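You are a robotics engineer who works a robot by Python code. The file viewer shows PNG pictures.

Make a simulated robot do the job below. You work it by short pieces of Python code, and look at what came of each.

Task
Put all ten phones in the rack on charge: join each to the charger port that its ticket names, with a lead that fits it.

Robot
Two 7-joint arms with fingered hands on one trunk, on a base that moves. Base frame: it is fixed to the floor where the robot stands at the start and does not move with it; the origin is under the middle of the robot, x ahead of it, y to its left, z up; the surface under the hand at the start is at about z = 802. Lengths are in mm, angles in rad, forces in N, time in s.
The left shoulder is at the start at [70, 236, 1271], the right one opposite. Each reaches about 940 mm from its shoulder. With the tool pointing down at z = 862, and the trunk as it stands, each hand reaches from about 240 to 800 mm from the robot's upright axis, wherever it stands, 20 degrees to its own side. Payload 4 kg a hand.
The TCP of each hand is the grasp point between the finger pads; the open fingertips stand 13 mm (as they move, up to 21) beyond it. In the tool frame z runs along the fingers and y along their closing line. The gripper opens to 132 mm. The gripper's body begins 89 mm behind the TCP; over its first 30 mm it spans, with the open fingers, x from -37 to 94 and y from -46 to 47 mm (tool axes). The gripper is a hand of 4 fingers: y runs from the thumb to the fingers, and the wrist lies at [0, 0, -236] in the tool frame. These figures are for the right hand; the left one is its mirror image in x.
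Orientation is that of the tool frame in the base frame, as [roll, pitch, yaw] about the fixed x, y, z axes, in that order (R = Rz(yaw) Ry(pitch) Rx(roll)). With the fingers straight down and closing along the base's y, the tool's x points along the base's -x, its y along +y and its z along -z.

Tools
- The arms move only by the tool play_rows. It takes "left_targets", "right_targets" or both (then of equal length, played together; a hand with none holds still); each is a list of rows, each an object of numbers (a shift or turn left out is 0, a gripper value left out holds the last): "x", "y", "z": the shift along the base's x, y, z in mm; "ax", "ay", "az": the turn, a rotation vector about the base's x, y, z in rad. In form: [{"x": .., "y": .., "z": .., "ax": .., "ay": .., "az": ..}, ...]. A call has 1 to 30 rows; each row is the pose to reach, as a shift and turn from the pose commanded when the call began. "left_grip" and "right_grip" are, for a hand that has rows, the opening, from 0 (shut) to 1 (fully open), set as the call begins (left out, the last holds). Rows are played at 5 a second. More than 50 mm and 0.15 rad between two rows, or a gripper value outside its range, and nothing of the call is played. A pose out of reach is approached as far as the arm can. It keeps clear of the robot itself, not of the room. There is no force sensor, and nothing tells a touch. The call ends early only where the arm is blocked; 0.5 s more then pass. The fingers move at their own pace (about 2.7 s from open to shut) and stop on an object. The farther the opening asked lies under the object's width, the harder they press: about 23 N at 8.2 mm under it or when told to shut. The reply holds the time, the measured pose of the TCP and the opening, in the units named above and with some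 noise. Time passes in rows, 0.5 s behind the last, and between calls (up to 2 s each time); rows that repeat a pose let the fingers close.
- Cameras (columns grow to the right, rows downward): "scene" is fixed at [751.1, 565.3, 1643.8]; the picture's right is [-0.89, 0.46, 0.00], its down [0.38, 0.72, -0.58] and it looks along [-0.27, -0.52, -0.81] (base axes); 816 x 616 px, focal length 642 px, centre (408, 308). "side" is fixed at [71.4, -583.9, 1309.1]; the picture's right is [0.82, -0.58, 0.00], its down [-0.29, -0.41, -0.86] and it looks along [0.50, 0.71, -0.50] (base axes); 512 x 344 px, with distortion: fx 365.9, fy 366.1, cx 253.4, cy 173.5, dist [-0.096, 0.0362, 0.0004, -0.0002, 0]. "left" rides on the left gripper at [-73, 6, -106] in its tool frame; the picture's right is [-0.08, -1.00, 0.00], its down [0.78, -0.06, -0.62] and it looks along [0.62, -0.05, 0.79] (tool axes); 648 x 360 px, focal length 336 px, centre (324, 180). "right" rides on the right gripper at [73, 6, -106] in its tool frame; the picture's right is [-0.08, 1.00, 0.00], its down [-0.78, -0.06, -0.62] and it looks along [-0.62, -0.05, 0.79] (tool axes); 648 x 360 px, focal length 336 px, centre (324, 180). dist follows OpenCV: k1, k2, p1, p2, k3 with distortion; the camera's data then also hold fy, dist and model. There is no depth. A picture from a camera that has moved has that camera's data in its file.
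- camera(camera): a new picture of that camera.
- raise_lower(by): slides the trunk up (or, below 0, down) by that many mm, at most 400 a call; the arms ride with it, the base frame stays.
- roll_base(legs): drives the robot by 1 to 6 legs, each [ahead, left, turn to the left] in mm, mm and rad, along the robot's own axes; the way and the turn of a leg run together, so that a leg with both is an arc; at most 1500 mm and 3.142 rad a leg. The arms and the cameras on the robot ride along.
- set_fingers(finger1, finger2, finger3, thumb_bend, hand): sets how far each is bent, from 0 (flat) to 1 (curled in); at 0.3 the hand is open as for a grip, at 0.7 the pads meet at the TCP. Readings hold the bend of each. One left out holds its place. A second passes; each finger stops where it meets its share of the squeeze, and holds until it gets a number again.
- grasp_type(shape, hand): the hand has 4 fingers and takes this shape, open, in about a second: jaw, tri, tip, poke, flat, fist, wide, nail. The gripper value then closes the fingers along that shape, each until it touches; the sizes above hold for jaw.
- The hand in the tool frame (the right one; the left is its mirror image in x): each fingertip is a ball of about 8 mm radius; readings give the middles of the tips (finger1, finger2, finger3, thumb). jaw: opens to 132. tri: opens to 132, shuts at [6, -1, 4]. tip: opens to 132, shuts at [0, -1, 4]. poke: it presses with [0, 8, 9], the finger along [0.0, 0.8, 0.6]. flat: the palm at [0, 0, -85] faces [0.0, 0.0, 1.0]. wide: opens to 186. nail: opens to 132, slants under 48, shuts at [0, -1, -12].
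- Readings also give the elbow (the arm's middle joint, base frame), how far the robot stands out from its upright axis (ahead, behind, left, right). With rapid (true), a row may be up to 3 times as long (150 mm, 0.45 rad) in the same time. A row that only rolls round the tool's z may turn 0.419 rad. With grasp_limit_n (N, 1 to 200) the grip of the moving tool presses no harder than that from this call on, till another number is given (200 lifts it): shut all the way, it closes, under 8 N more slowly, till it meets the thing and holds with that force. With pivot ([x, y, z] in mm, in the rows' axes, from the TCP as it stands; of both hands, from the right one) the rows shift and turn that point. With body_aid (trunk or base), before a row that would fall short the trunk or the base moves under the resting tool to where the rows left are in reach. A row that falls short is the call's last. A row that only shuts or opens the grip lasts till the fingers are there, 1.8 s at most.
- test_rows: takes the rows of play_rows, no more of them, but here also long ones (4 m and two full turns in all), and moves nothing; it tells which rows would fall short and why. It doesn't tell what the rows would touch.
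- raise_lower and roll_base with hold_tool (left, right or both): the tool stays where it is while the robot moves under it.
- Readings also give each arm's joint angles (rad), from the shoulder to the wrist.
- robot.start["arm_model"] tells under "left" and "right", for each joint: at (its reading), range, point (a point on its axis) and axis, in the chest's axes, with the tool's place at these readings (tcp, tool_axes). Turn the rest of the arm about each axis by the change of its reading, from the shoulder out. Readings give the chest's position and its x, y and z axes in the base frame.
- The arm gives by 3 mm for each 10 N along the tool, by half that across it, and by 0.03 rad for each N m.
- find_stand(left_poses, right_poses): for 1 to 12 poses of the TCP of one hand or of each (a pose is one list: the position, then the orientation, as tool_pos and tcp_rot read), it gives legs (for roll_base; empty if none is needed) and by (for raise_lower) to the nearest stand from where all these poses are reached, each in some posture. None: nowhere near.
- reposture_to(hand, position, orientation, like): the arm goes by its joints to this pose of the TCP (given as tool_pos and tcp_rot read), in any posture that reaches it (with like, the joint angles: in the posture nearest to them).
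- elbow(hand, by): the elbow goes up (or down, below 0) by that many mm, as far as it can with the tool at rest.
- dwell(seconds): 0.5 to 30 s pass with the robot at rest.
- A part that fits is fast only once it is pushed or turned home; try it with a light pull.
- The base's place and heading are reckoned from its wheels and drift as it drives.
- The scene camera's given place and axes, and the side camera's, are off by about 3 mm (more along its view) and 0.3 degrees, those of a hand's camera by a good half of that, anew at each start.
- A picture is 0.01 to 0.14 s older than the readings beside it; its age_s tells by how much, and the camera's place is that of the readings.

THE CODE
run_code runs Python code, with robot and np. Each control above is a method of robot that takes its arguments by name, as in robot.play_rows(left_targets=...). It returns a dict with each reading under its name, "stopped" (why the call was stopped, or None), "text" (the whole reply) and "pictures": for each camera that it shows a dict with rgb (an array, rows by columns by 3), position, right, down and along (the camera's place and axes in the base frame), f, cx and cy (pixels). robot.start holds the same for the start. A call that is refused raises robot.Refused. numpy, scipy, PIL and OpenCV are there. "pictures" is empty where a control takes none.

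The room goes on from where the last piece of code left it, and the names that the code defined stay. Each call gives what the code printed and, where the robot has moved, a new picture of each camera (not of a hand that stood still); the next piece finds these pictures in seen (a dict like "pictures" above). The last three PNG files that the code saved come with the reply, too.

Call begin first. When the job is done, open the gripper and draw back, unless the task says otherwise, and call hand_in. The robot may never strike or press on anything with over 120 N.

Request:
begin()

```text
The code runs in /workdir/runs/start0.
t: 0.0
left_tool_pos: [401.6, 274.5, 1044.8]
left_tcp_rot: [-3.141, 0.0, 3.141]
left_width: 131.6
left_shape: jaw
left_bend: [0.3, 0.3, 0.3, 0.3]
left_fingertips: [[-23.0, 74.8, 4.8], [-0.7, 74.6, 5.5], [23.2, 74.9, 5.3], [0.8, -76.5, 4.7]]
left_joint angles: [-0.457, 2.423, 0.461, 2.337, -0.909, 0.401, -1.838]
left_elbow: [215.1, 450.9, 1502.4]
right_tool_pos: [543.7, -132.8, 1080.7]
right_tcp_rot: [-3.14, -0.001, 3.141]
right_width: 132.0
right_shape: jaw
right_bend: [0.3, 0.3, 0.3, 0.3]
right_fingertips: [[23.2, 74.5, 4.7], [-0.4, 74.0, 4.6], [-22.7, 74.9, 4.7], [0.3, -74.4, 3.9]]
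right_joint angles: [2.033, 0.457, -1.855, 1.665, -1.461, 0.401, 1.171]
right_elbow: [362.4, -363.7, 1407.3]
trunk travel left (down, up): [-750.0, 190.0]
robot x, y, heading: [1.8, 2.9, 0.001]
stands out: [595.0, 288.0, 535.0, 436.0]
chest position: [4.2, 0.0, 1269.4]
chest axes: [[1.0, 0.0, -0.0034], [0.0, 1.0, -0.0006], [0.0034, 0.0006, 1.0]]
at 0 s; pictures: scene, right, left, side
```

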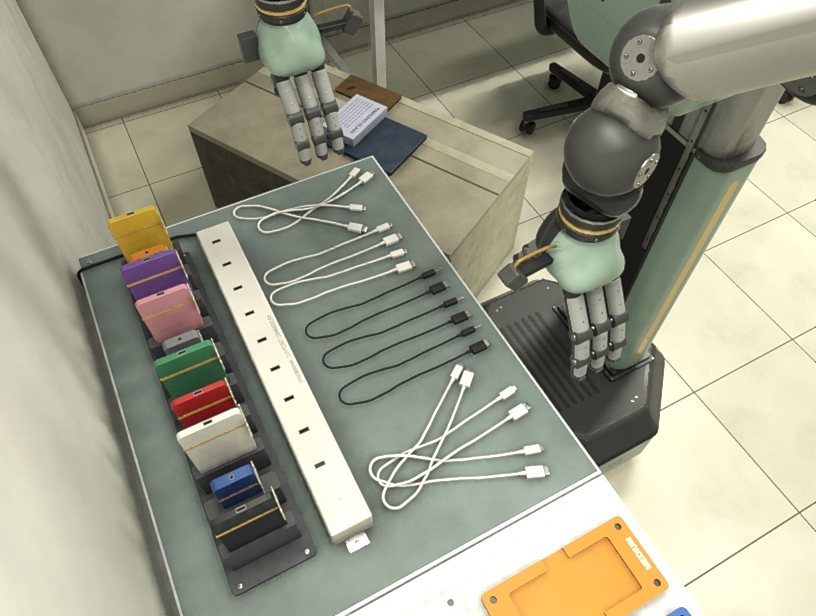

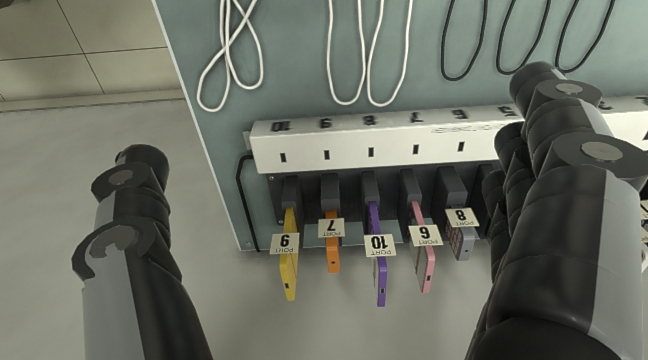

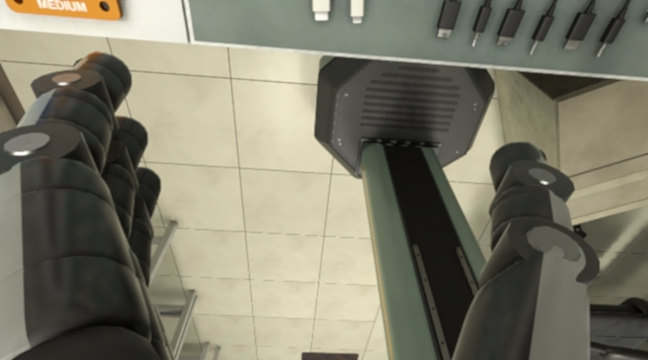

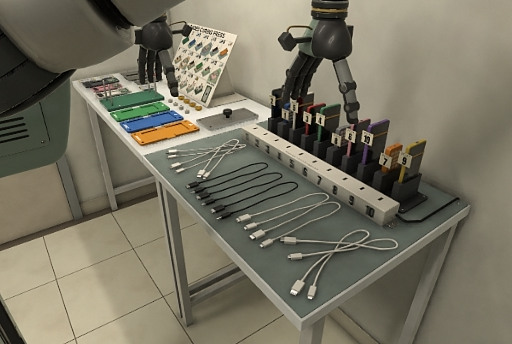

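```python
import numpy as np, cv2, os, json
from PIL import Image
print(robot.start.keys())
for k,v in robot.start['pictures'].items():
    print(k, {a:(b if a!='rgb' else b.shape) for a,b in v.items()})
print(robot.start['arm_model'])
print(os.getcwd(), os.listdir('.'))
def up(img,box,s,name):
    x0,y0,x1,y1=box
    im=cv2.resize(np.ascontiguousarray(img[y0:y1,x0:x1]),None,fx=s,fy=s,interpolation=cv2.INTER_CUBIC)
    Image.fromarray(im).save(name)
P=robot.start['pictures']
up(P['scene']['rgb'],(60,140,380,600),3,'a.png')
up(P['scene']['rgb'],(220,140,580,520),3,'b.png')
up(P['side']['rgb'],(130,70,480,320),4,'c.png')
```

```text
dict_keys(['stopped', 'text', 't', 'left_tool_pos', 'left_tcp_rot', 'left_width', 'left_shape', 'left_bend', 'left_fingertips', 'left_joint angles', 'left_elbow', 'right_tool_pos', 'right_tcp_rot', 'right_width', 'right_shape', 'right_bend', 'right_fingertips', 'right_joint angles', 'right_elbow', 'trunk travel left (down, up)', 'robot x, y, heading', 'stands out', 'chest position', 'chest axes', 'pictures', 'arm_model'])
scene {'position': array([ 751.1,  565.3, 1643.8]), 'right': array([-0.8868,  0.4622,  0.    ]), 'down': array([ 0.3756,  0.7206, -0.5828]), 'along': array([-0.2694, -0.5169, -0.8126]), 'f': 642.0, 'cx': 408.0, 'cy': 308.0, 'age_s': 0.09, 'rgb': (616, 816, 3)}
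right {'position': array([ 470.9, -126.9, 1187.9]), 'right': array([ 0.0793,  0.9969, -0.0014]), 'down': array([ 0.7857, -0.0617,  0.6155]), 'along': array([ 0.6135, -0.0499, -0.7881]), 'f': 336.4, 'cx': 324.0, 'cy': 180.0, 'age_s': 0.048, 'rgb': (360, 648, 3)}
left {'position': array([ 473.9,  279.9, 1151.8]), 'right': array([ 0.077 , -0.9971,  0.0011]), 'down': array([-0.7841, -0.0598,  0.6178]), 'along': array([-0.6158, -0.0484, -0.7864]), 'f': 336.4, 'cx': 324.0, 'cy': 180.0, 'age_s': 0.055, 'rgb': (360, 648, 3)}
side {'position': array([  71.4, -583.9, 1309.1]), 'right': array([ 0.8166, -0.5771,  0.    ]), 'down': array([-0.2912, -0.4121, -0.8634]), 'along': array([ 0.4983,  0.7051, -0.5046]), 'f': 365.9, 'cx': 253.4, 'cy': 173.5, 'fy': 366.1, 'dist': array([-0.096 ,  0.0362,  0.0004, -0.0002,  0.    ]), 'model': 'radial', 'age_s': 0.097, 'rgb': (344, 512, 3)}
{'left': {'at': [-0.45815, 2.42234, 0.46077, 2.33717, -0.90932, 0.40195, -1.83713], 'range': [[-1.15192, 2.96706], [-0.40143, 2.56563], [-2.56563, 2.56563], [0.03491, 2.51327], [-1.46608, 1.46608], [-2.00713, 2.00713], [-3.00197, 3.00197]], 'point': [[65.7, 161.5, 0.6], [65.7, 234.8, 0.6], [100.2, 303.4, 71.1], [209.8, 453.0, 231.5], [361.8, 265.2, 86.2], [391.8, 273.3, 14.1], [392.2, 273.3, -40.9]], 'axis': [[0.0, -1.0, -0.0006], [0.8984, 0.0003, -0.4392], [-0.3304, -0.6584, -0.6763], [0.1402, 0.6743, -0.725], [-0.8854, -0.2424, -0.3967], [-0.2636, 0.9646, -0.0011], [-0.006, -0.0005, 1.0]], 'slides': [False, False, False, False, False, False, False], 'tcp': [393.3, 273.4, -222.2], 'tool_axes': [[-1.0, -0.0004, -0.006], [-0.0004, 1.0, 0.0005], [0.006, 0.0005, -1.0]]}, 'right': {'at': [2.03278, 0.4571, -1.85598, 1.66487, -1.46102, 0.4009, 1.17129], 'range': [[-1.15192, 2.96706], [-0.40143, 2.56563], [-2.56563,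 2.56563], [0.03491, 2.51327], [-1.46608, 1.46608], [-2.00713, 2.00713], [-3.00197, 3.00197]], 'point': [[65.7, -163.0, 0.4], [65.7, -236.2, 0.4], [149.3, -282.3, 42.3], [360.1, -362.6, 138.2], [506.4, -122.0, 123.0], [535.0, -133.9, 50.9], [535.3, -133.9, -4.1]], 'axis': [[0.0, -1.0, -0.0006], [0.4487, 0.0005, -0.8937], [0.802, -0.4415, 0.4024], [-0.3196, 0.252, 0.9135], [0.8459, -0.3586, 0.3948], [0.3895, 0.921, 0.0021], [0.0055, 0.0, -1.0]], 'slides': [False, False, False, False, False, False, False], 'tcp': [536.3, -133.9, -185.4], 'tool_axes': [[-1.0, 0.0005, -0.0055], [0.0005, 1.0, 0.0], [0.0055, 0.0, -1.0]]}}
/workdir/runs/start0 ['now.json', '.link', '.new', '.mark', '.shown', 'printed.txt', 'pics']
at 0 s; pictures: a.png, b.png, c.png
```

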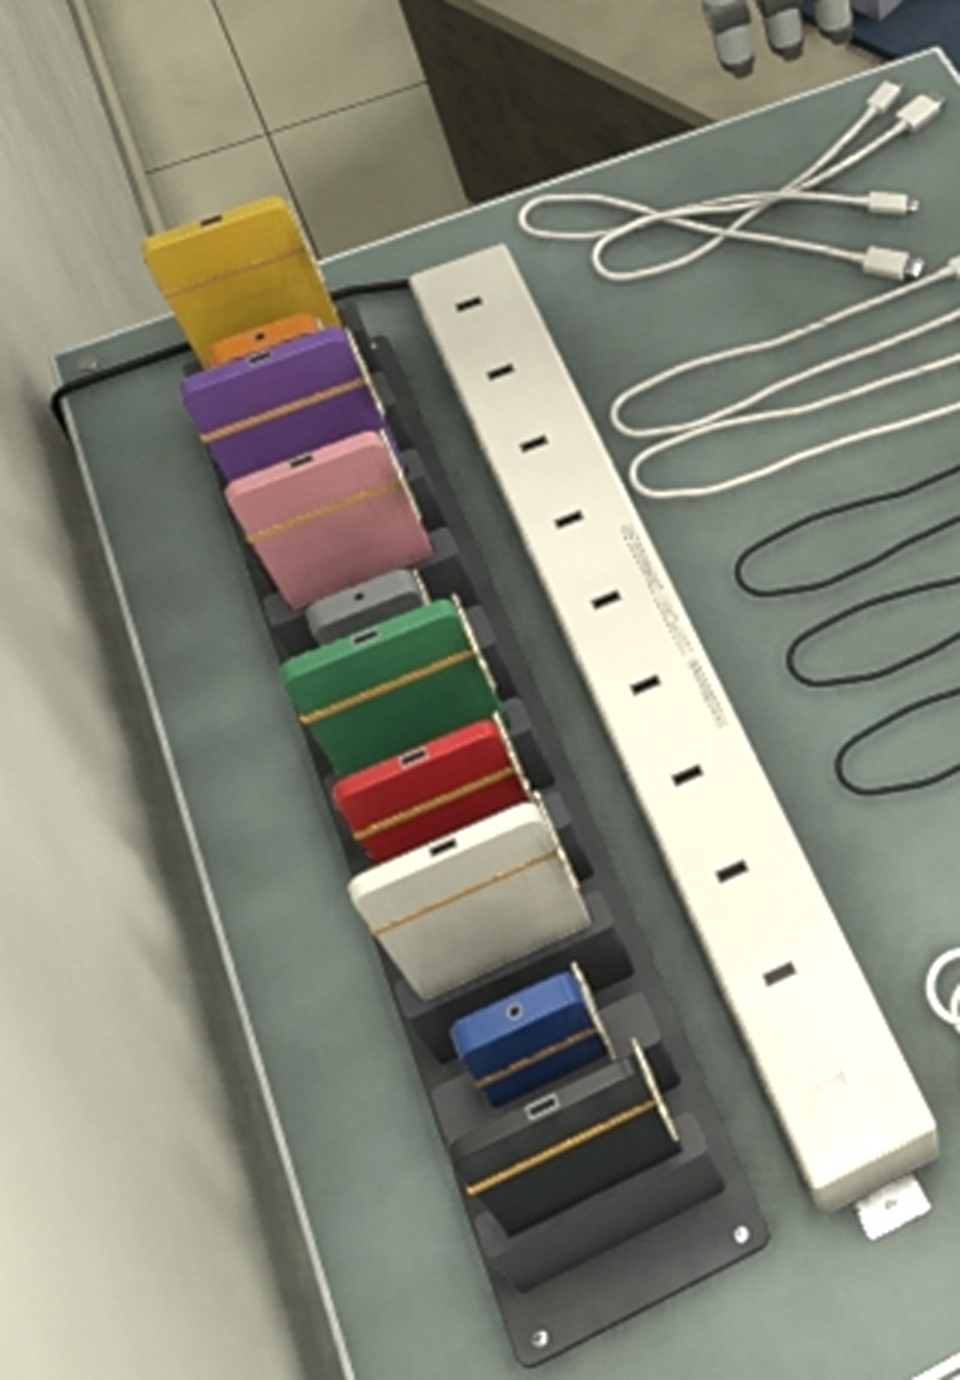

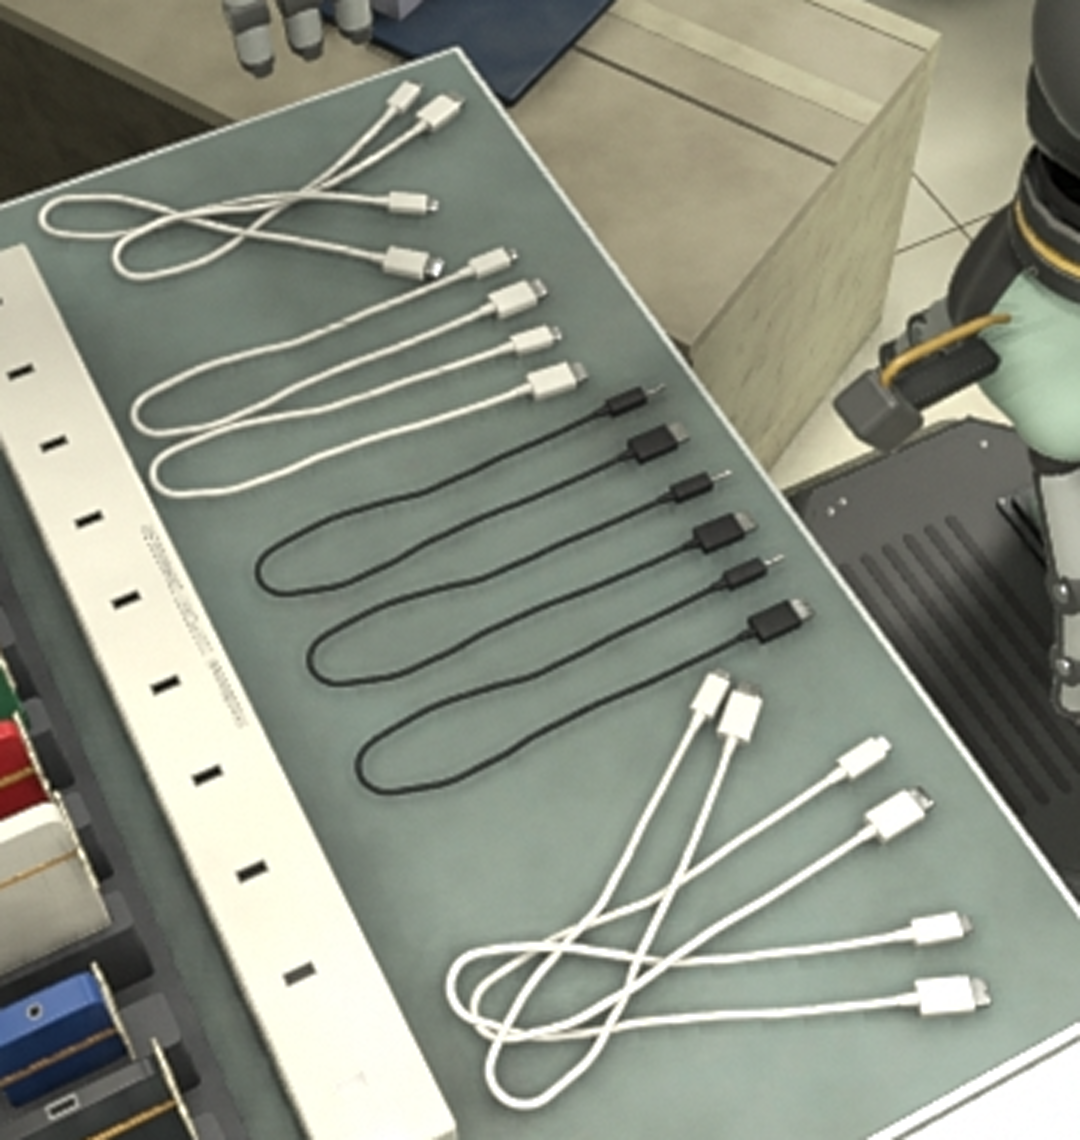

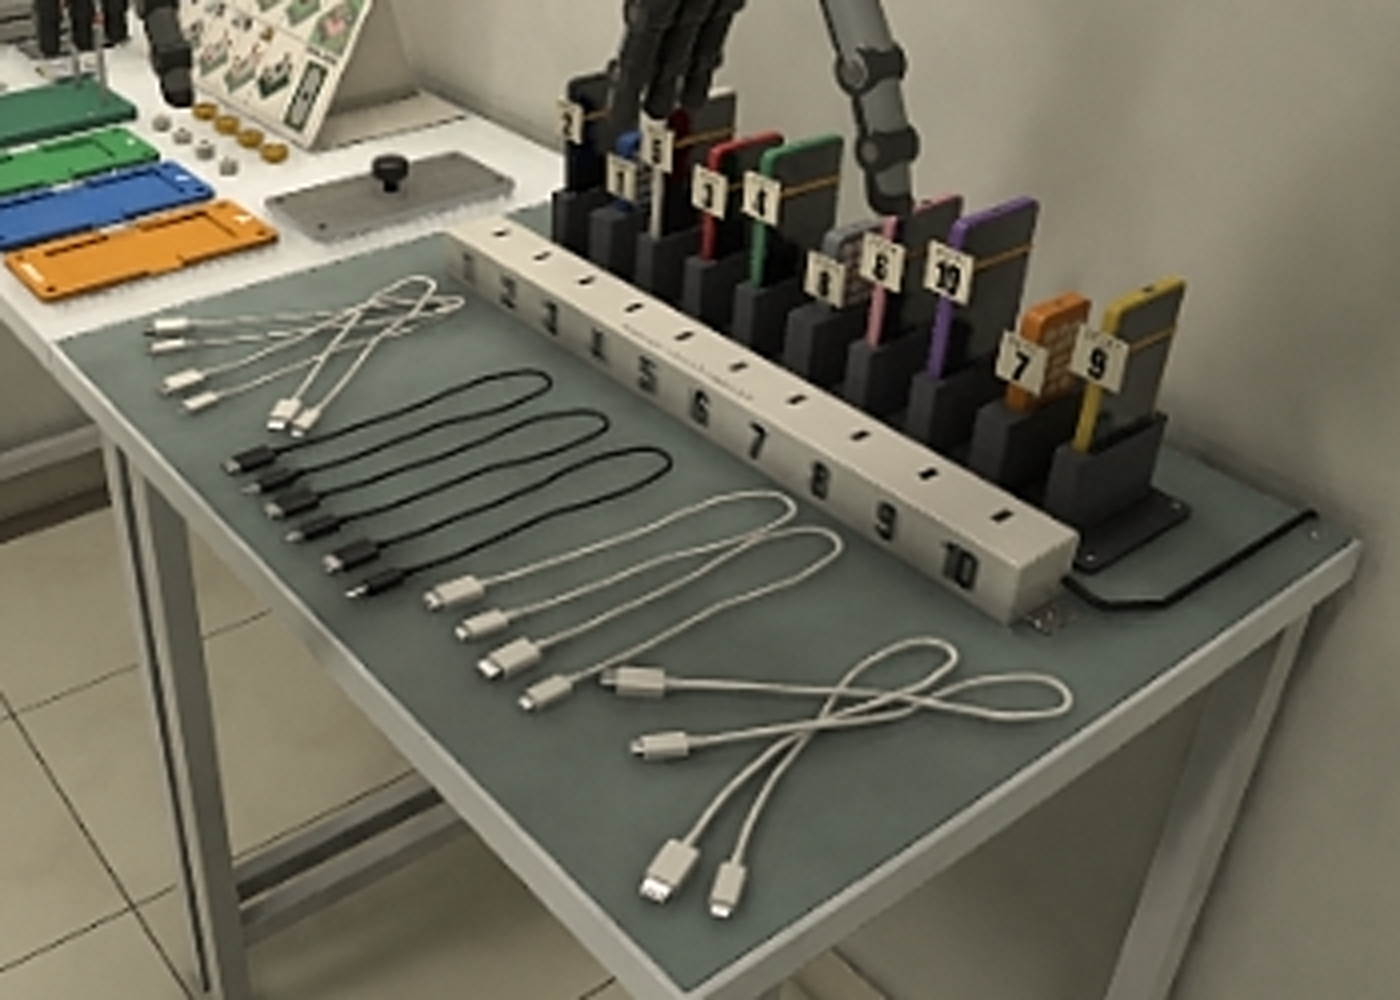

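```python
import time
lib = r'''
import numpy as np, cv2, time
from PIL import Image
from scipy.spatial.transform import Rotation as Rot, Slerp
np.set_printoptions(precision=2,suppress=True,linewidth=160)
def A(*a): return np.array(a[0] if len(a)==1 else a,float)
def unit(v): v=np.array(v,float); return v/np.linalg.norm(v)
def ray(c,u,v):
    if 'dist' in c and c['dist'] is not None:
        K=np.array([[c['f'],0,c['cx']],[0,c.get('fy',c['f']),c['cy']],[0,0,1]])
        x,y=cv2.undistortPoints(np.array([[[u,v]]],float),K,np.array(c['dist']))[0,0]
    else:
        x=(u-c['cx'])/c['f']; y=(v-c['cy'])/c['f']
    return np.array(c['position'],float), unit(x*np.array(c['right'])+y*np.array(c['down'])+np.array(c['along']))
def onz(c,u,v,z):
    o,d=ray(c,u,v); return o+d*(z-o[2])/d[2]
def proj(c,p):
    q=np.array(p,float)-c['position']; z=q@c['along']; x=q@c['right']/z; y=q@c['down']/z
    if 'dist' in c and c['dist'] is not None:
        k1,k2,p1,p2,k3=c['dist']; r2=x*x+y*y; k=1+k1*r2+k2*r2*r2+k3*r2**3
        x,y=x*k+2*p1*x*y+p2*(r2+2*x*x), y*k+p1*(r2+2*y*y)+2*p2*x*y
    return np.stack([c['cx']+c['f']*x, c['cy']+c.get('fy',c['f'])*y],-1)
def tri(obs):
    M=np.zeros((3,3)); b=np.zeros(3); rs=[ray(*o) for o in obs]
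    for o,d in rs:
        Q=np.eye(3)-np.outer(d,d); M+=Q; b+=Q@o
    p=np.linalg.solve(M,b)
    return p,[round(float(np.linalg.norm(np.cross(p-o,d))),2) for o,d in rs]
def crop(img,box,s):
    x0,y0,x1,y1=[int(b) for b in box]
    return cv2.resize(np.ascontiguousarray(img[max(y0,0):y1,max(x0,0):x1]),None,fx=s,fy=s,interpolation=cv2.INTER_CUBIC)
def up(img,box,s,name):
    Image.fromarray(crop(img,box,s)).save(name)
def save(im,name): Image.fromarray(np.ascontiguousarray(im)).save(name)
'''
open('lib.py','w').write(lib); exec(lib)
S=P['scene'];D=P['side'];Rr=P['right']
sp=[(468,304),(500,372),(534,443),(569,519),(606,599),(645,684),(687,775),(731,870),(779,973)]
dp=[(1002,516),(927,473),(860,436),(796,400),(738,367),(684,336),(634,307),(586,281),(543,256)]
for a,b in zip(sp,dp):
    print(tri([(S,60+a[0]/3,140+a[1]/3),(D,130+b[0]/4,70+b[1]/4)]))
print(tri([(S,60+468/3,140+304/3),(Rr,283,157)]))
```

```text
(array([ 701.5 , -199.85,  849.25]), [5.98, 5.98])
(array([ 701.09, -145.27,  849.66]), [5.97, 5.97])
(array([700.58, -92.42, 848.94]), [5.64, 5.64])
(array([700.38, -38.1 , 848.96]), [5.82, 5.82])
(array([700.35,  15.59, 848.88]), [5.67, 5.67])
(array([700.43,  69.52, 849.02]), [5.58, 5.58])
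(array([700.62, 123.7 , 849.14]), [5.25, 5.25])
(array([700.06, 177.35, 849.12]), [5.77, 5.77])
(array([700.24, 231.33, 849.19]), [5.27, 5.27])
(array([ 701.75, -199.51,  848.76]), [6.26, 6.26])
at 0 s; pictures: none, as the robot has not moved
```

```python
lib2 = r'''
class St: pass
G=St(); G.last=robot.start; G.cmd={}; G.log=[]
def rpyR(r): return Rot.from_euler('xyz',r).as_matrix()
def Rrpy(R): return Rot.from_matrix(R).as_euler('xyz')
def rv(v): return Rot.from_rotvec(v).as_matrix()
def Rx(d): return rv([np.radians(d),0,0])
def Ry(d): return rv([0,np.radians(d),0])
def Rz(d): return rv([0,0,np.radians(d)])
RD=np.diag([-1.,1,-1])
def pose(h,r=None):
    r=r or G.last
    return A(r[h+'_tool_pos']), rpyR(r[h+'_tcp_rot'])
def sync(h): G.cmd[h]=pose(h)
def upd(r):
    G.last=r
    if r.get('stopped'): print('STOPPED:',r['stopped'])
    return r
def mkrows(p0,R0,path):
    rows=[]
    for p,R in path:
        d=p-p0; w=Rot.from_matrix(R@R0.T).as_rotvec()
        rows.append(dict(x=float(d[0]),y=float(d[1]),z=float(d[2]),ax=float(w[0]),ay=float(w[1]),az=float(w[2])))
    return rows
def interp(p0,R0,p1,R1,v=30,w=0.12,n=None):
    dw=Rot.from_matrix(R1@R0.T).as_rotvec()
    if n is None: n=max(1,int(np.ceil(max(np.linalg.norm(p1-p0)/v,np.linalg.norm(dw)/w))))
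    return [(p0+(p1-p0)*k/n, rv(dw*k/n)@R0) for k in range(1,n+1)]
def play(h,path,grip=None,**kw):
    r=None
    for i in range(0,len(path),30):
        ch=path[i:i+30]; p0,R0=G.cmd[h]
        a={h+'_targets':mkrows(p0,R0,ch)}
        if grip is not None and i==0: a[h+'_grip']=float(grip)
        r=upd(robot.play_rows(**a,**kw))
        G.cmd[h]=ch[-1]
        if r.get('stopped'):
            sync(h); return r
    return r
def go(h,p=None,R=None,v=30,w=0.12,grip=None,hold=0,**kw):
    p0,R0=G.cmd[h]
    p=p0 if p is None else A(p); R=R0 if R is None else R
    path=interp(p0,R0,p,R,v,w); path+= [path[-1]]*hold
    return play(h,path,grip,**kw)
def rel(h,d,**kw): return go(h,G.cmd[h][0]+A(d),**kw)
def test(h,poses):
    p0,R0=G.cmd[h]
    return robot.test_rows(**{h+'_targets':mkrows(p0,R0,[(A(p),R) for p,R in poses])})['text']
def cam(n):
    r=robot.camera(camera=n); c=r['pictures'][n]
    if 'left_tool_pos' in r: G.last=r
    if n in('left','right'): c['tool']=pose(n)
    return c
def st(h):
    r=G.last; p,R=pose(h); pc,Rc=G.cmd[h]
    print(h,'p',p,'err',p-pc,'rerr',np.degrees(Rot.from_matrix(R@Rc.T).as_rotvec()),'w',r[h+'_width'],'q',r[h+'_joint angles'],'elb',r[h+'_elbow'])
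'''
open('lib2.py','w').write(lib2); exec(lib2)
sync('left');sync('right')
t=time.time()
r=robot.camera(camera='right'); print(r.keys(), r['text'], time.time()-t)
for sh in ['nail','tip','tri']:
    t=time.time()
    r=upd(robot.grasp_type(shape=sh,hand='right')); print(sh,r['right_fingertips'],r['right_bend'],r['right_width'],time.time()-t)
    ims=[]
    for g in [0.4,0.2,0.1,0]:
        t=time.time()
        r=go('right',grip=g,hold=2)
        print(g,r['right_fingertips'],r['right_bend'],r['right_width'],time.time()-t, list(r['pictures']))
        if g==0.1:
            ims=[r['pictures']['right']['rgb'],crop(cam('scene')['rgb'],(200,0,400,180),2),crop(cam('side')['rgb'],(260,0,400,120),3)]
    save(np.hstack(ims),sh+'.png')
print(r['text'])
```

```text
dict_keys(['stopped', 'text', 'taken', 'pictures']) taken 1.31671142578125
nail [[22.8, 99.8, -10.5], [-0.4, 74.0, 4.6], [-23.4, 100.3, -9.5], [-0.1, -75.1, 3.6]] [0.04, 0.3, 0.04, 0.25] 132.1 1.152620553970337
0.4 [[23.0, 101.8, -12.0], [-0.2, 34.8, -7.4], [-22.4, 102.3, -11.9], [-0.2, -35.4, -8.7]] [0.01, 0.56, 0.01, 0.42] 52.9 4.1904308795928955 []
0.2 [[22.6, 100.8, -10.7], [-0.5, 21.0, -10.3], [-23.0, 100.9, -11.5], [-0.6, -23.6, -12.6]] [0.03, 0.67, 0.03, 0.51] 25.4 2.5606813430786133 []
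0.1 [[22.9, 100.0, -9.7], [0.2, 13.9, -10.9], [-23.2, 100.2, -9.5], [0.1, -16.0, -12.0]] [0.03, 0.72, 0.03, 0.56] 12.7 1.6537582874298096 []
Traceback (most recent call last):
  File "code3", line 72, in <module>
    ims=[r['pictures']['right']['rgb'],crop(cam('scene')['rgb'],(200,0,400,180),2),crop(cam('side')['rgb'],(260,0,400,120),3)]
         ~~~~~~~~~~~~~^^^^^^^^^
KeyError: 'right'
at 8 s; pictures: scene, right, side
```

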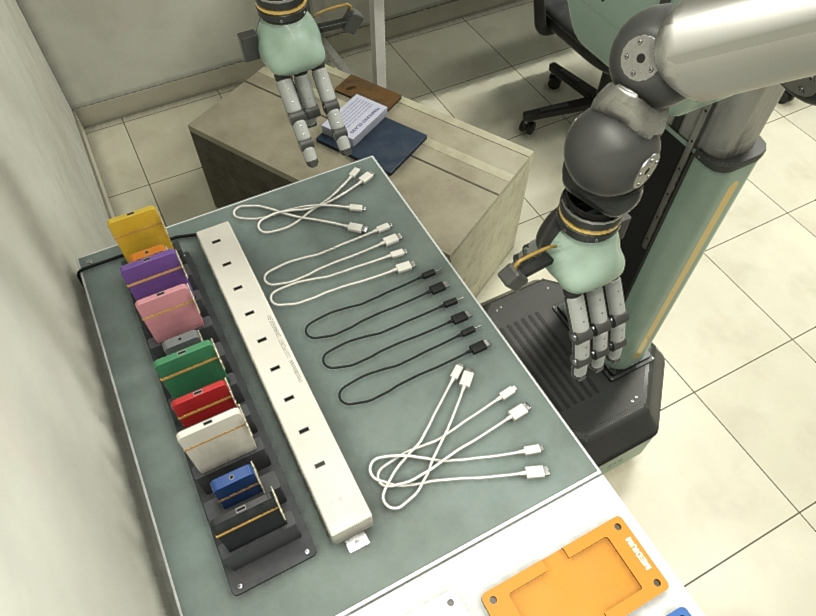

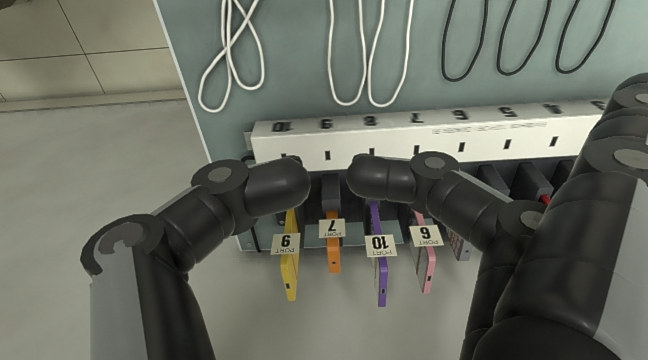

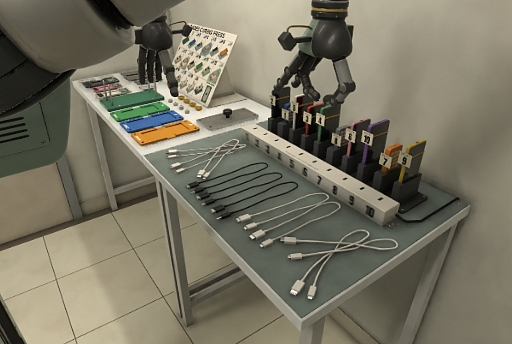

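```python
for sh in ['tip','tri','jaw']:
    r=upd(robot.grasp_type(shape=sh,hand='right')); print(sh,r['right_fingertips'],r['right_bend'],r['right_width'])
    for g in [0.3,0.1]:
        r=go('right',grip=g,hold=2)
        print(g,r['right_fingertips'],r['right_bend'],r['right_width'])
    ims=[cam('right')['rgb'],crop(cam('scene')['rgb'],(200,0,400,180),2),crop(cam('side')['rgb'],(260,0,400,120),3)]
    save(np.hstack(ims),sh+'.png')
print(r['text'])
```

```text
tip [[23.4, 101.9, -12.5], [0.0, 72.3, 6.1], [-22.9, 101.9, -12.4], [-0.4, -72.3, 4.5]] [0.01, 0.31, 0.01, 0.33] 130.6
0.3 [[23.2, 103.5, -12.6], [0.7, 27.3, 4.7], [-23.0, 103.4, -12.2], [0.1, -29.0, 3.7]] [0.0, 0.58, 0.0, 0.58] 39.9
0.1 [[23.1, 102.6, -12.4], [0.0, 15.1, 5.6], [-23.5, 103.6, -11.8], [-0.2, -15.8, 3.5]] [0.0, 0.66, 0.0, 0.66] 13.6
tri [[23.2, 75.2, 4.9], [-0.6, 71.5, 5.2], [-23.5, 103.6, -11.8], [-0.7, -73.1, 5.1]] [0.29, 0.31, 0.0, 0.32] 131.8
0.3 [[23.0, 27.9, 5.0], [-0.2, 28.5, 4.6], [-22.1, 102.7, -12.8], [0.3, -30.2, 4.2]] [0.58, 0.58, 0.0, 0.58] 39.2
0.1 [[22.6, 13.6, 4.5], [0.2, 13.0, 4.9], [-22.1, 102.7, -12.8], [-0.3, -16.0, 3.0]] [0.66, 0.66, 0.01, 0.66] 12.8
jaw [[23.2, 71.1, 5.5], [0.3, 70.0, 6.0], [-22.9, 75.2, 4.7], [0.5, -71.2, 5.1]] [0.32, 0.32, 0.29, 0.32] 131.4
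0.3 [[22.8, 28.4, 5.2], [0.4, 27.7, 5.0], [-23.5, 27.1, 5.2], [-0.1, -30.0, 3.2]] [0.58, 0.58, 0.58, 0.57] 41.5
0.1 [[23.1, 14.2, 5.4], [0.0, 15.0, 5.1], [-23.3, 14.7, 5.4], [0.4, -15.1, 3.2]] [0.66, 0.66, 0.66, 0.66] 13.1
t: 24.1
left_tool_pos: [401.4, 274.7, 1044.9]
left_tcp_rot: [-3.139, -0.002, 3.141]
left_width: 131.6
left_shape: jaw
left_bend: [0.3, 0.3, 0.3, 0.3]
left_fingertips: [[-23.0, 74.8, 4.8], [-0.7, 74.6, 5.5], [23.2, 74.9, 5.3], [0.8, -76.5, 4.7]]
left_joint angles: [-0.457, 2.423, 0.461, 2.337, -0.909, 0.403, -1.838]
left_elbow: [215.1, 450.9, 1502.4]
right_tool_pos: [542.6, -134.3, 1081.9]
right_tcp_rot: [-3.14, -0.001, 3.141]
right_width: 13.1
right_shape: jaw
right_bend: [0.66, 0.66, 0.66, 0.66]
right_fingertips: [[23.1, 14.2, 5.4], [0.0, 15.0, 5.1], [-23.3, 14.7, 5.4], [0.4, -15.1, 3.2]]
right_joint angles: [2.033, 0.459, -1.855, 1.669, -1.463, 0.401, 1.171]
right_elbow: [364.7, -360.4, 1408.0]
right joints allow a turn about the tool's z of: [1.745, -4.363]
trunk travel left (down, up): [-750.0, 190.0]
robot x, y, heading: [1.8, 2.9, 0.001]
stands out: [594.0, 288.0, 535.0, 437.0]
chest position: [4.2, 0.0, 1269.4]
chest axes: [[1.0, 0.0, -0.0034], [0.0, 1.0, -0.0006], [0.0034, 0.0006, 1.0]]
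at 24 s; pictures: scene, side, tip.png, tri.png, jaw.png
```

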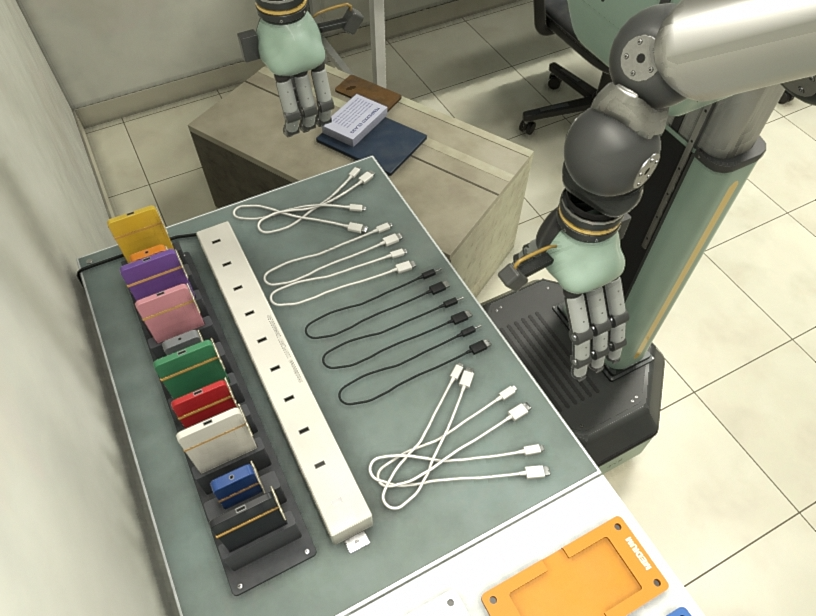

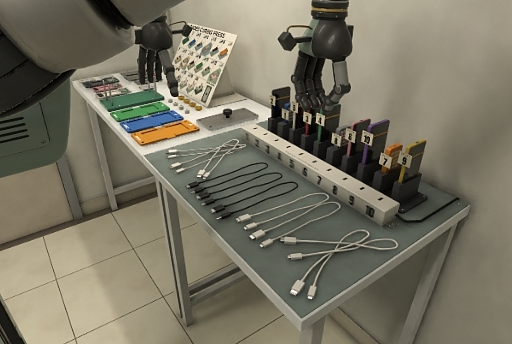

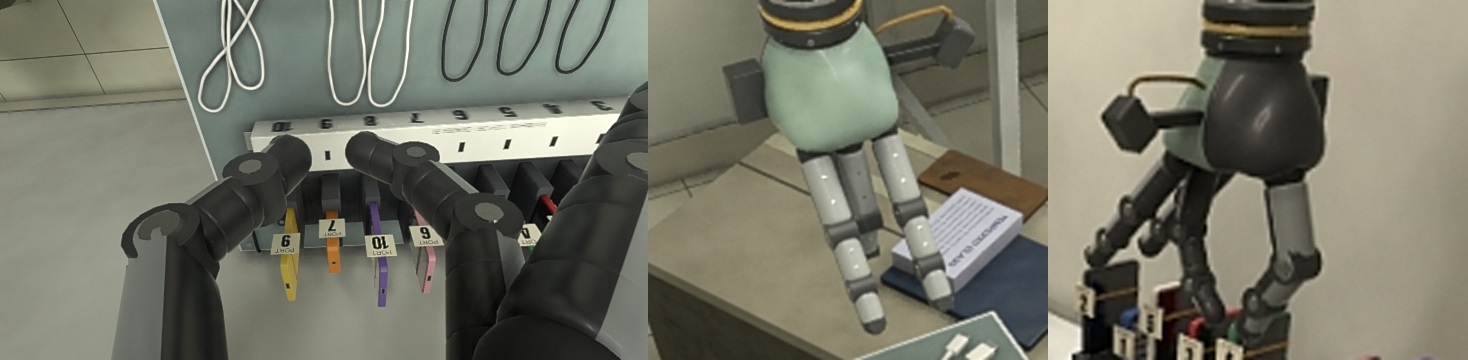

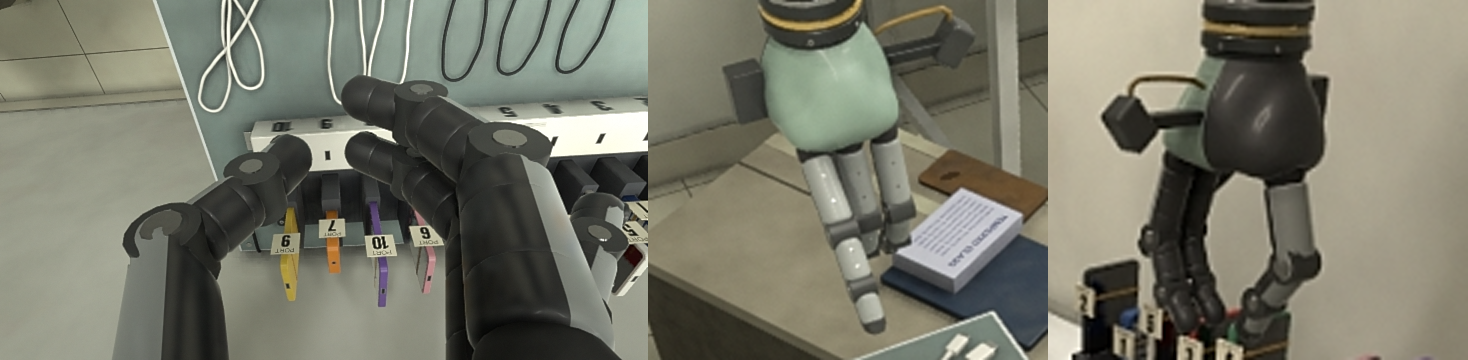

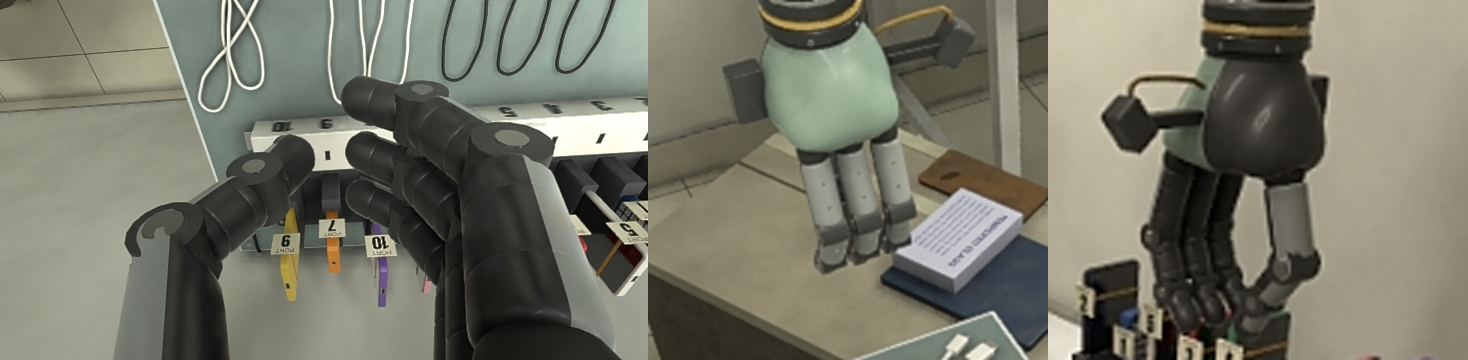

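```python
lib3 = r'''
from scipy.optimize import least_squares
AM=robot.start['arm_model']
def fk(h,q,chest=None,full=False):
    m=AM[h]; Rr=np.eye(3); t=np.zeros(3); pts=[]; axs=[]
    for i in range(7):
        a=A(m['axis'][i]); a/=np.linalg.norm(a); p=A(m['point'][i])
        pts.append(Rr@p+t); axs.append(Rr@a)
        Ri=rv(a*(q[i]-m['at'][i])); ti=p-Ri@p
        t=Rr@ti+t; Rr=Rr@Ri
    P=Rr@A(m['tcp'])+t; R=Rr@A(m['tool_axes']).T
    cp=A(G.last['chest position']) if chest is None else A(chest); cR=A(G.last['chest axes']).T
    P=cR@P+cp; R=cR@R
    if full: return P,R,[cR@p+cp for p in pts],[cR@a for a in axs]
    return P,R
def ik(h,p,R,q0,chest=None,margin=0.05,it=60):
    rg=A(AM[h]['range']); lo=rg[:,0]+margin; hi=rg[:,1]-margin
    q=np.clip(A(q0),lo,hi)
    for k in range(it):
        P,Rm,pts,axs=fk(h,q,chest,True)
        e=np.r_[(A(p)-P)/300,Rot.from_matrix(R@Rm.T).as_rotvec()]
        if np.linalg.norm(e)<1e-3: break
        J=np.array([np.r_[np.cross(a,P-o)/300,a] for a,o in zip(axs,pts)]).T
        free=np.ones(7,bool)
        for _ in range(3):
            Jf=J*free; dq=Jf.T@np.linalg.solve(Jf@Jf.T+2e-3*np.eye(6),e)
            bad=((q<=lo+1e-6)&(dq<0))|((q>=hi-1e-6)&(dq>0))
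            if not bad.any(): break
            free&=~bad
        s=np.abs(dq).max(); dq*=min(1,0.4/s) if s>0 else 1
        q=np.clip(q+dq,lo,hi)
    return q,np.linalg.norm(e)
def iks(h,p,R,chest=None,n=20,seed=0):
    rng=np.random.default_rng(seed); rg=A(AM[h]['range']); out=[]
    for k in range(n):
        q0=G.last[h+'_joint angles'] if k==0 else rng.uniform(rg[:,0],rg[:,1])
        q,e=ik(h,p,R,q0,chest)
        if e<2e-3: out.append((float(np.minimum(q-rg[:,0],rg[:,1]-q).min()),q))
    out.sort(key=lambda x:-x[0]); return out
'''
open('lib3.py','w').write(lib3); exec(lib3)
for h in ['left','right']:
    P_,R_,pts,axs=fk(h,G.last[h+'_joint angles'],full=True); print(P_,pose(h)[0]); print(np.array(pts)); print(np.array(axs))
pl={'A_s':(403,97),'A_u':(437,113),'B_s':(410,204),'B_u':(407,263),'C_s':(490,263),'C_u':(513,298),'D_s':(531,342),'D_u':(551,381),
'E_s':(627,402),'E_u':(652,442),'F_s':(690,487),'F_u':(718,533),'G_s':(744,573),'G_u':(774,620),'H_s':(711,696),'H_u':(740,716),'I_s':(860,759),'I_u':(896,815),'J_s':(936,927),'J_u':(945,995)}
for k,(u,v) in pl.items(): print(k,onz(S,220+u/3,140+v/3,807))
for n,(u,v) in {'nearR':(374,157),'farR':(80,259),'nearL':(602,473)}.items(): print(n,onz(S,u,v,802))
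ph_s=[(210,220),(260,337),(259,357),(301,461),(360,596),(365,637),(413,757),(443,847),(515,1012),(542,1106)]
ph_r=[(289,285),(333,262),(382,291),(428,278),(466,250)]
for a,b in zip(ph_s,ph_r): print(tri([(S,60+a[0]/3,140+a[1]/3),(Rr,*b)]))
```

```text
[ 396.91  273.09 1046.17] [ 401.4  274.7 1044.9]
[[  69.9   161.5  1269.68]
 [  69.9   234.8  1269.64]
 [ 104.58  303.39 1340.06]
 [ 214.58  452.96 1500.22]
 [ 366.24  265.09 1354.63]
 [ 396.1   273.15 1282.47]
 [ 396.34  273.11 1227.47]]
[[-0.   -1.    0.  ]
 [ 0.9   0.   -0.44]
 [-0.33 -0.66 -0.68]
 [ 0.14  0.67 -0.73]
 [-0.89 -0.24 -0.39]
 [-0.26  0.96 -0.  ]
 [-0.    0.    1.  ]]
[ 538.68 -134.61 1082.25] [ 542.6 -134.3 1081.9]
[[  69.9  -163.   1269.67]
 [  69.9  -236.2  1269.72]
 [ 153.56 -282.45 1311.34]
 [ 364.51 -363.13 1406.58]
 [ 510.16 -122.17 1390.76]
 [ 538.46 -134.16 1318.55]
 [ 538.51 -134.27 1263.55]]
[[-0.   -1.    0.  ]
 [ 0.45 -0.   -0.9 ]
 [ 0.8  -0.44  0.4 ]
 [-0.32  0.25  0.91]
 [ 0.85 -0.36  0.39]
 [ 0.39  0.92 -0.  ]
 [ 0.   -0.   -1.  ]]
A_s [ 417.76 -293.8   807.  ]
A_u [ 404.98 -270.76  807.  ]
B_s [ 453.17 -206.9   807.  ]
B_u [ 474.94 -164.11  807.  ]
C_s [ 431.7  -141.57  807.  ]
C_u [ 432.01 -110.83  807.  ]
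D_s [437.9  -76.27 807.  ]
D_u [440.93 -45.58 807.  ]
E_s [410.38 -12.68 807.  ]
E_u [411.66  18.24 807.  ]
F_s [408.35  54.36 807.  ]
F_u [410.16  87.4  807.  ]
G_s [410.93 115.63 807.  ]
G_u [412.05 147.64 807.  ]
H_s [463.12 171.47 807.  ]
H_u [456.09 187.97 807.  ]
I_s [416.33 235.7  807.  ]
I_u [417.37 269.17 807.  ]
J_s [432.44 325.66 807.  ]
J_u [447.2  354.82 807.  ]
nearR [ 363.83 -320.54  802.  ]
farR [ 920.97 -320.25  802.  ]
nearL [365.5  397.33 802.  ]
(array([ 803.73, -198.16,  961.43]), [6.9, 6.9])
(array([ 803.37, -145.89,  930.76]), [5.59, 5.59])
(array([803.64, -92.15, 973.16]), [5.17, 5.17])
(array([803.2 , -38.43, 959.1 ]), [4.87, 4.87])
(array([802.19,  15.26, 922.86]), [4.87, 4.87])
at 24 s; pictures: none, as the robot has not moved
```

```python
r=upd(robot.grasp_type(shape='tip',hand='right'))
go('left',[380,520,1150],RD,v=40)
go('right',[420,-230,950],RD,v=40,grip=1)
go('right',[420,-230,850],RD,v=25,hold=1)
st('right');st('left')
SV={'right':[],'left':[]}
for y in [-230,-110,10]:
    go('right',[420,y,850],RD,v=25,hold=2); st('right')
    c=cam('right'); SV['right'].append(c)
    up(c['rgb'],(0,0,648,360),2,f's{y}.png')
```

```text
right p [ 419.5 -230.2  851. ] err [-0.5 -0.2  1. ] rerr [-0.09  0.06 -0.03] w 131.8 q [1.728, 0.794, -2.159, 2.096, -1.103, -0.134, 1.237] elb [331.7, -464.8, 1296.3]
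left p [ 375.7  520.1 1150.2] err [-4.3  0.1  0.2] rerr [-0.15  0.11 -0.03] w 131.7 q [0.094, 2.313, -0.166, 1.932, -1.225, 0.668, -2.759] elb [78.8, 495.7, 1503.4]
right p [ 419.7 -230.2  851.1] err [-0.3 -0.2  1.1] rerr [-0.09  0.06 -0.03] w 131.8 q [1.73, 0.794, -2.159, 2.096, -1.103, -0.134, 1.237] elb [331.6, -464.4, 1296.7]
right p [ 418.9 -112.   848.7] err [-1.1 -2.  -1.3] rerr [-0.09  0.06 -0.09] w 131.8 q [1.66, 0.463, -2.051, 2.021, -1.138, -0.113, 1.515] elb [391.3, -366.6, 1288.2]
right p [417.    9.8 850. ] err [-3.  -0.2  0. ] rerr [-0.09  0.06 -0.03] w 131.8 q [1.62, 0.127, -1.974, 1.815, -1.175, -0.047, 1.669] elb [417.6, -251.7, 1278.9]
at 36 s; pictures: scene, right, left, side, s-230.png, s-110.png, s10.png
```

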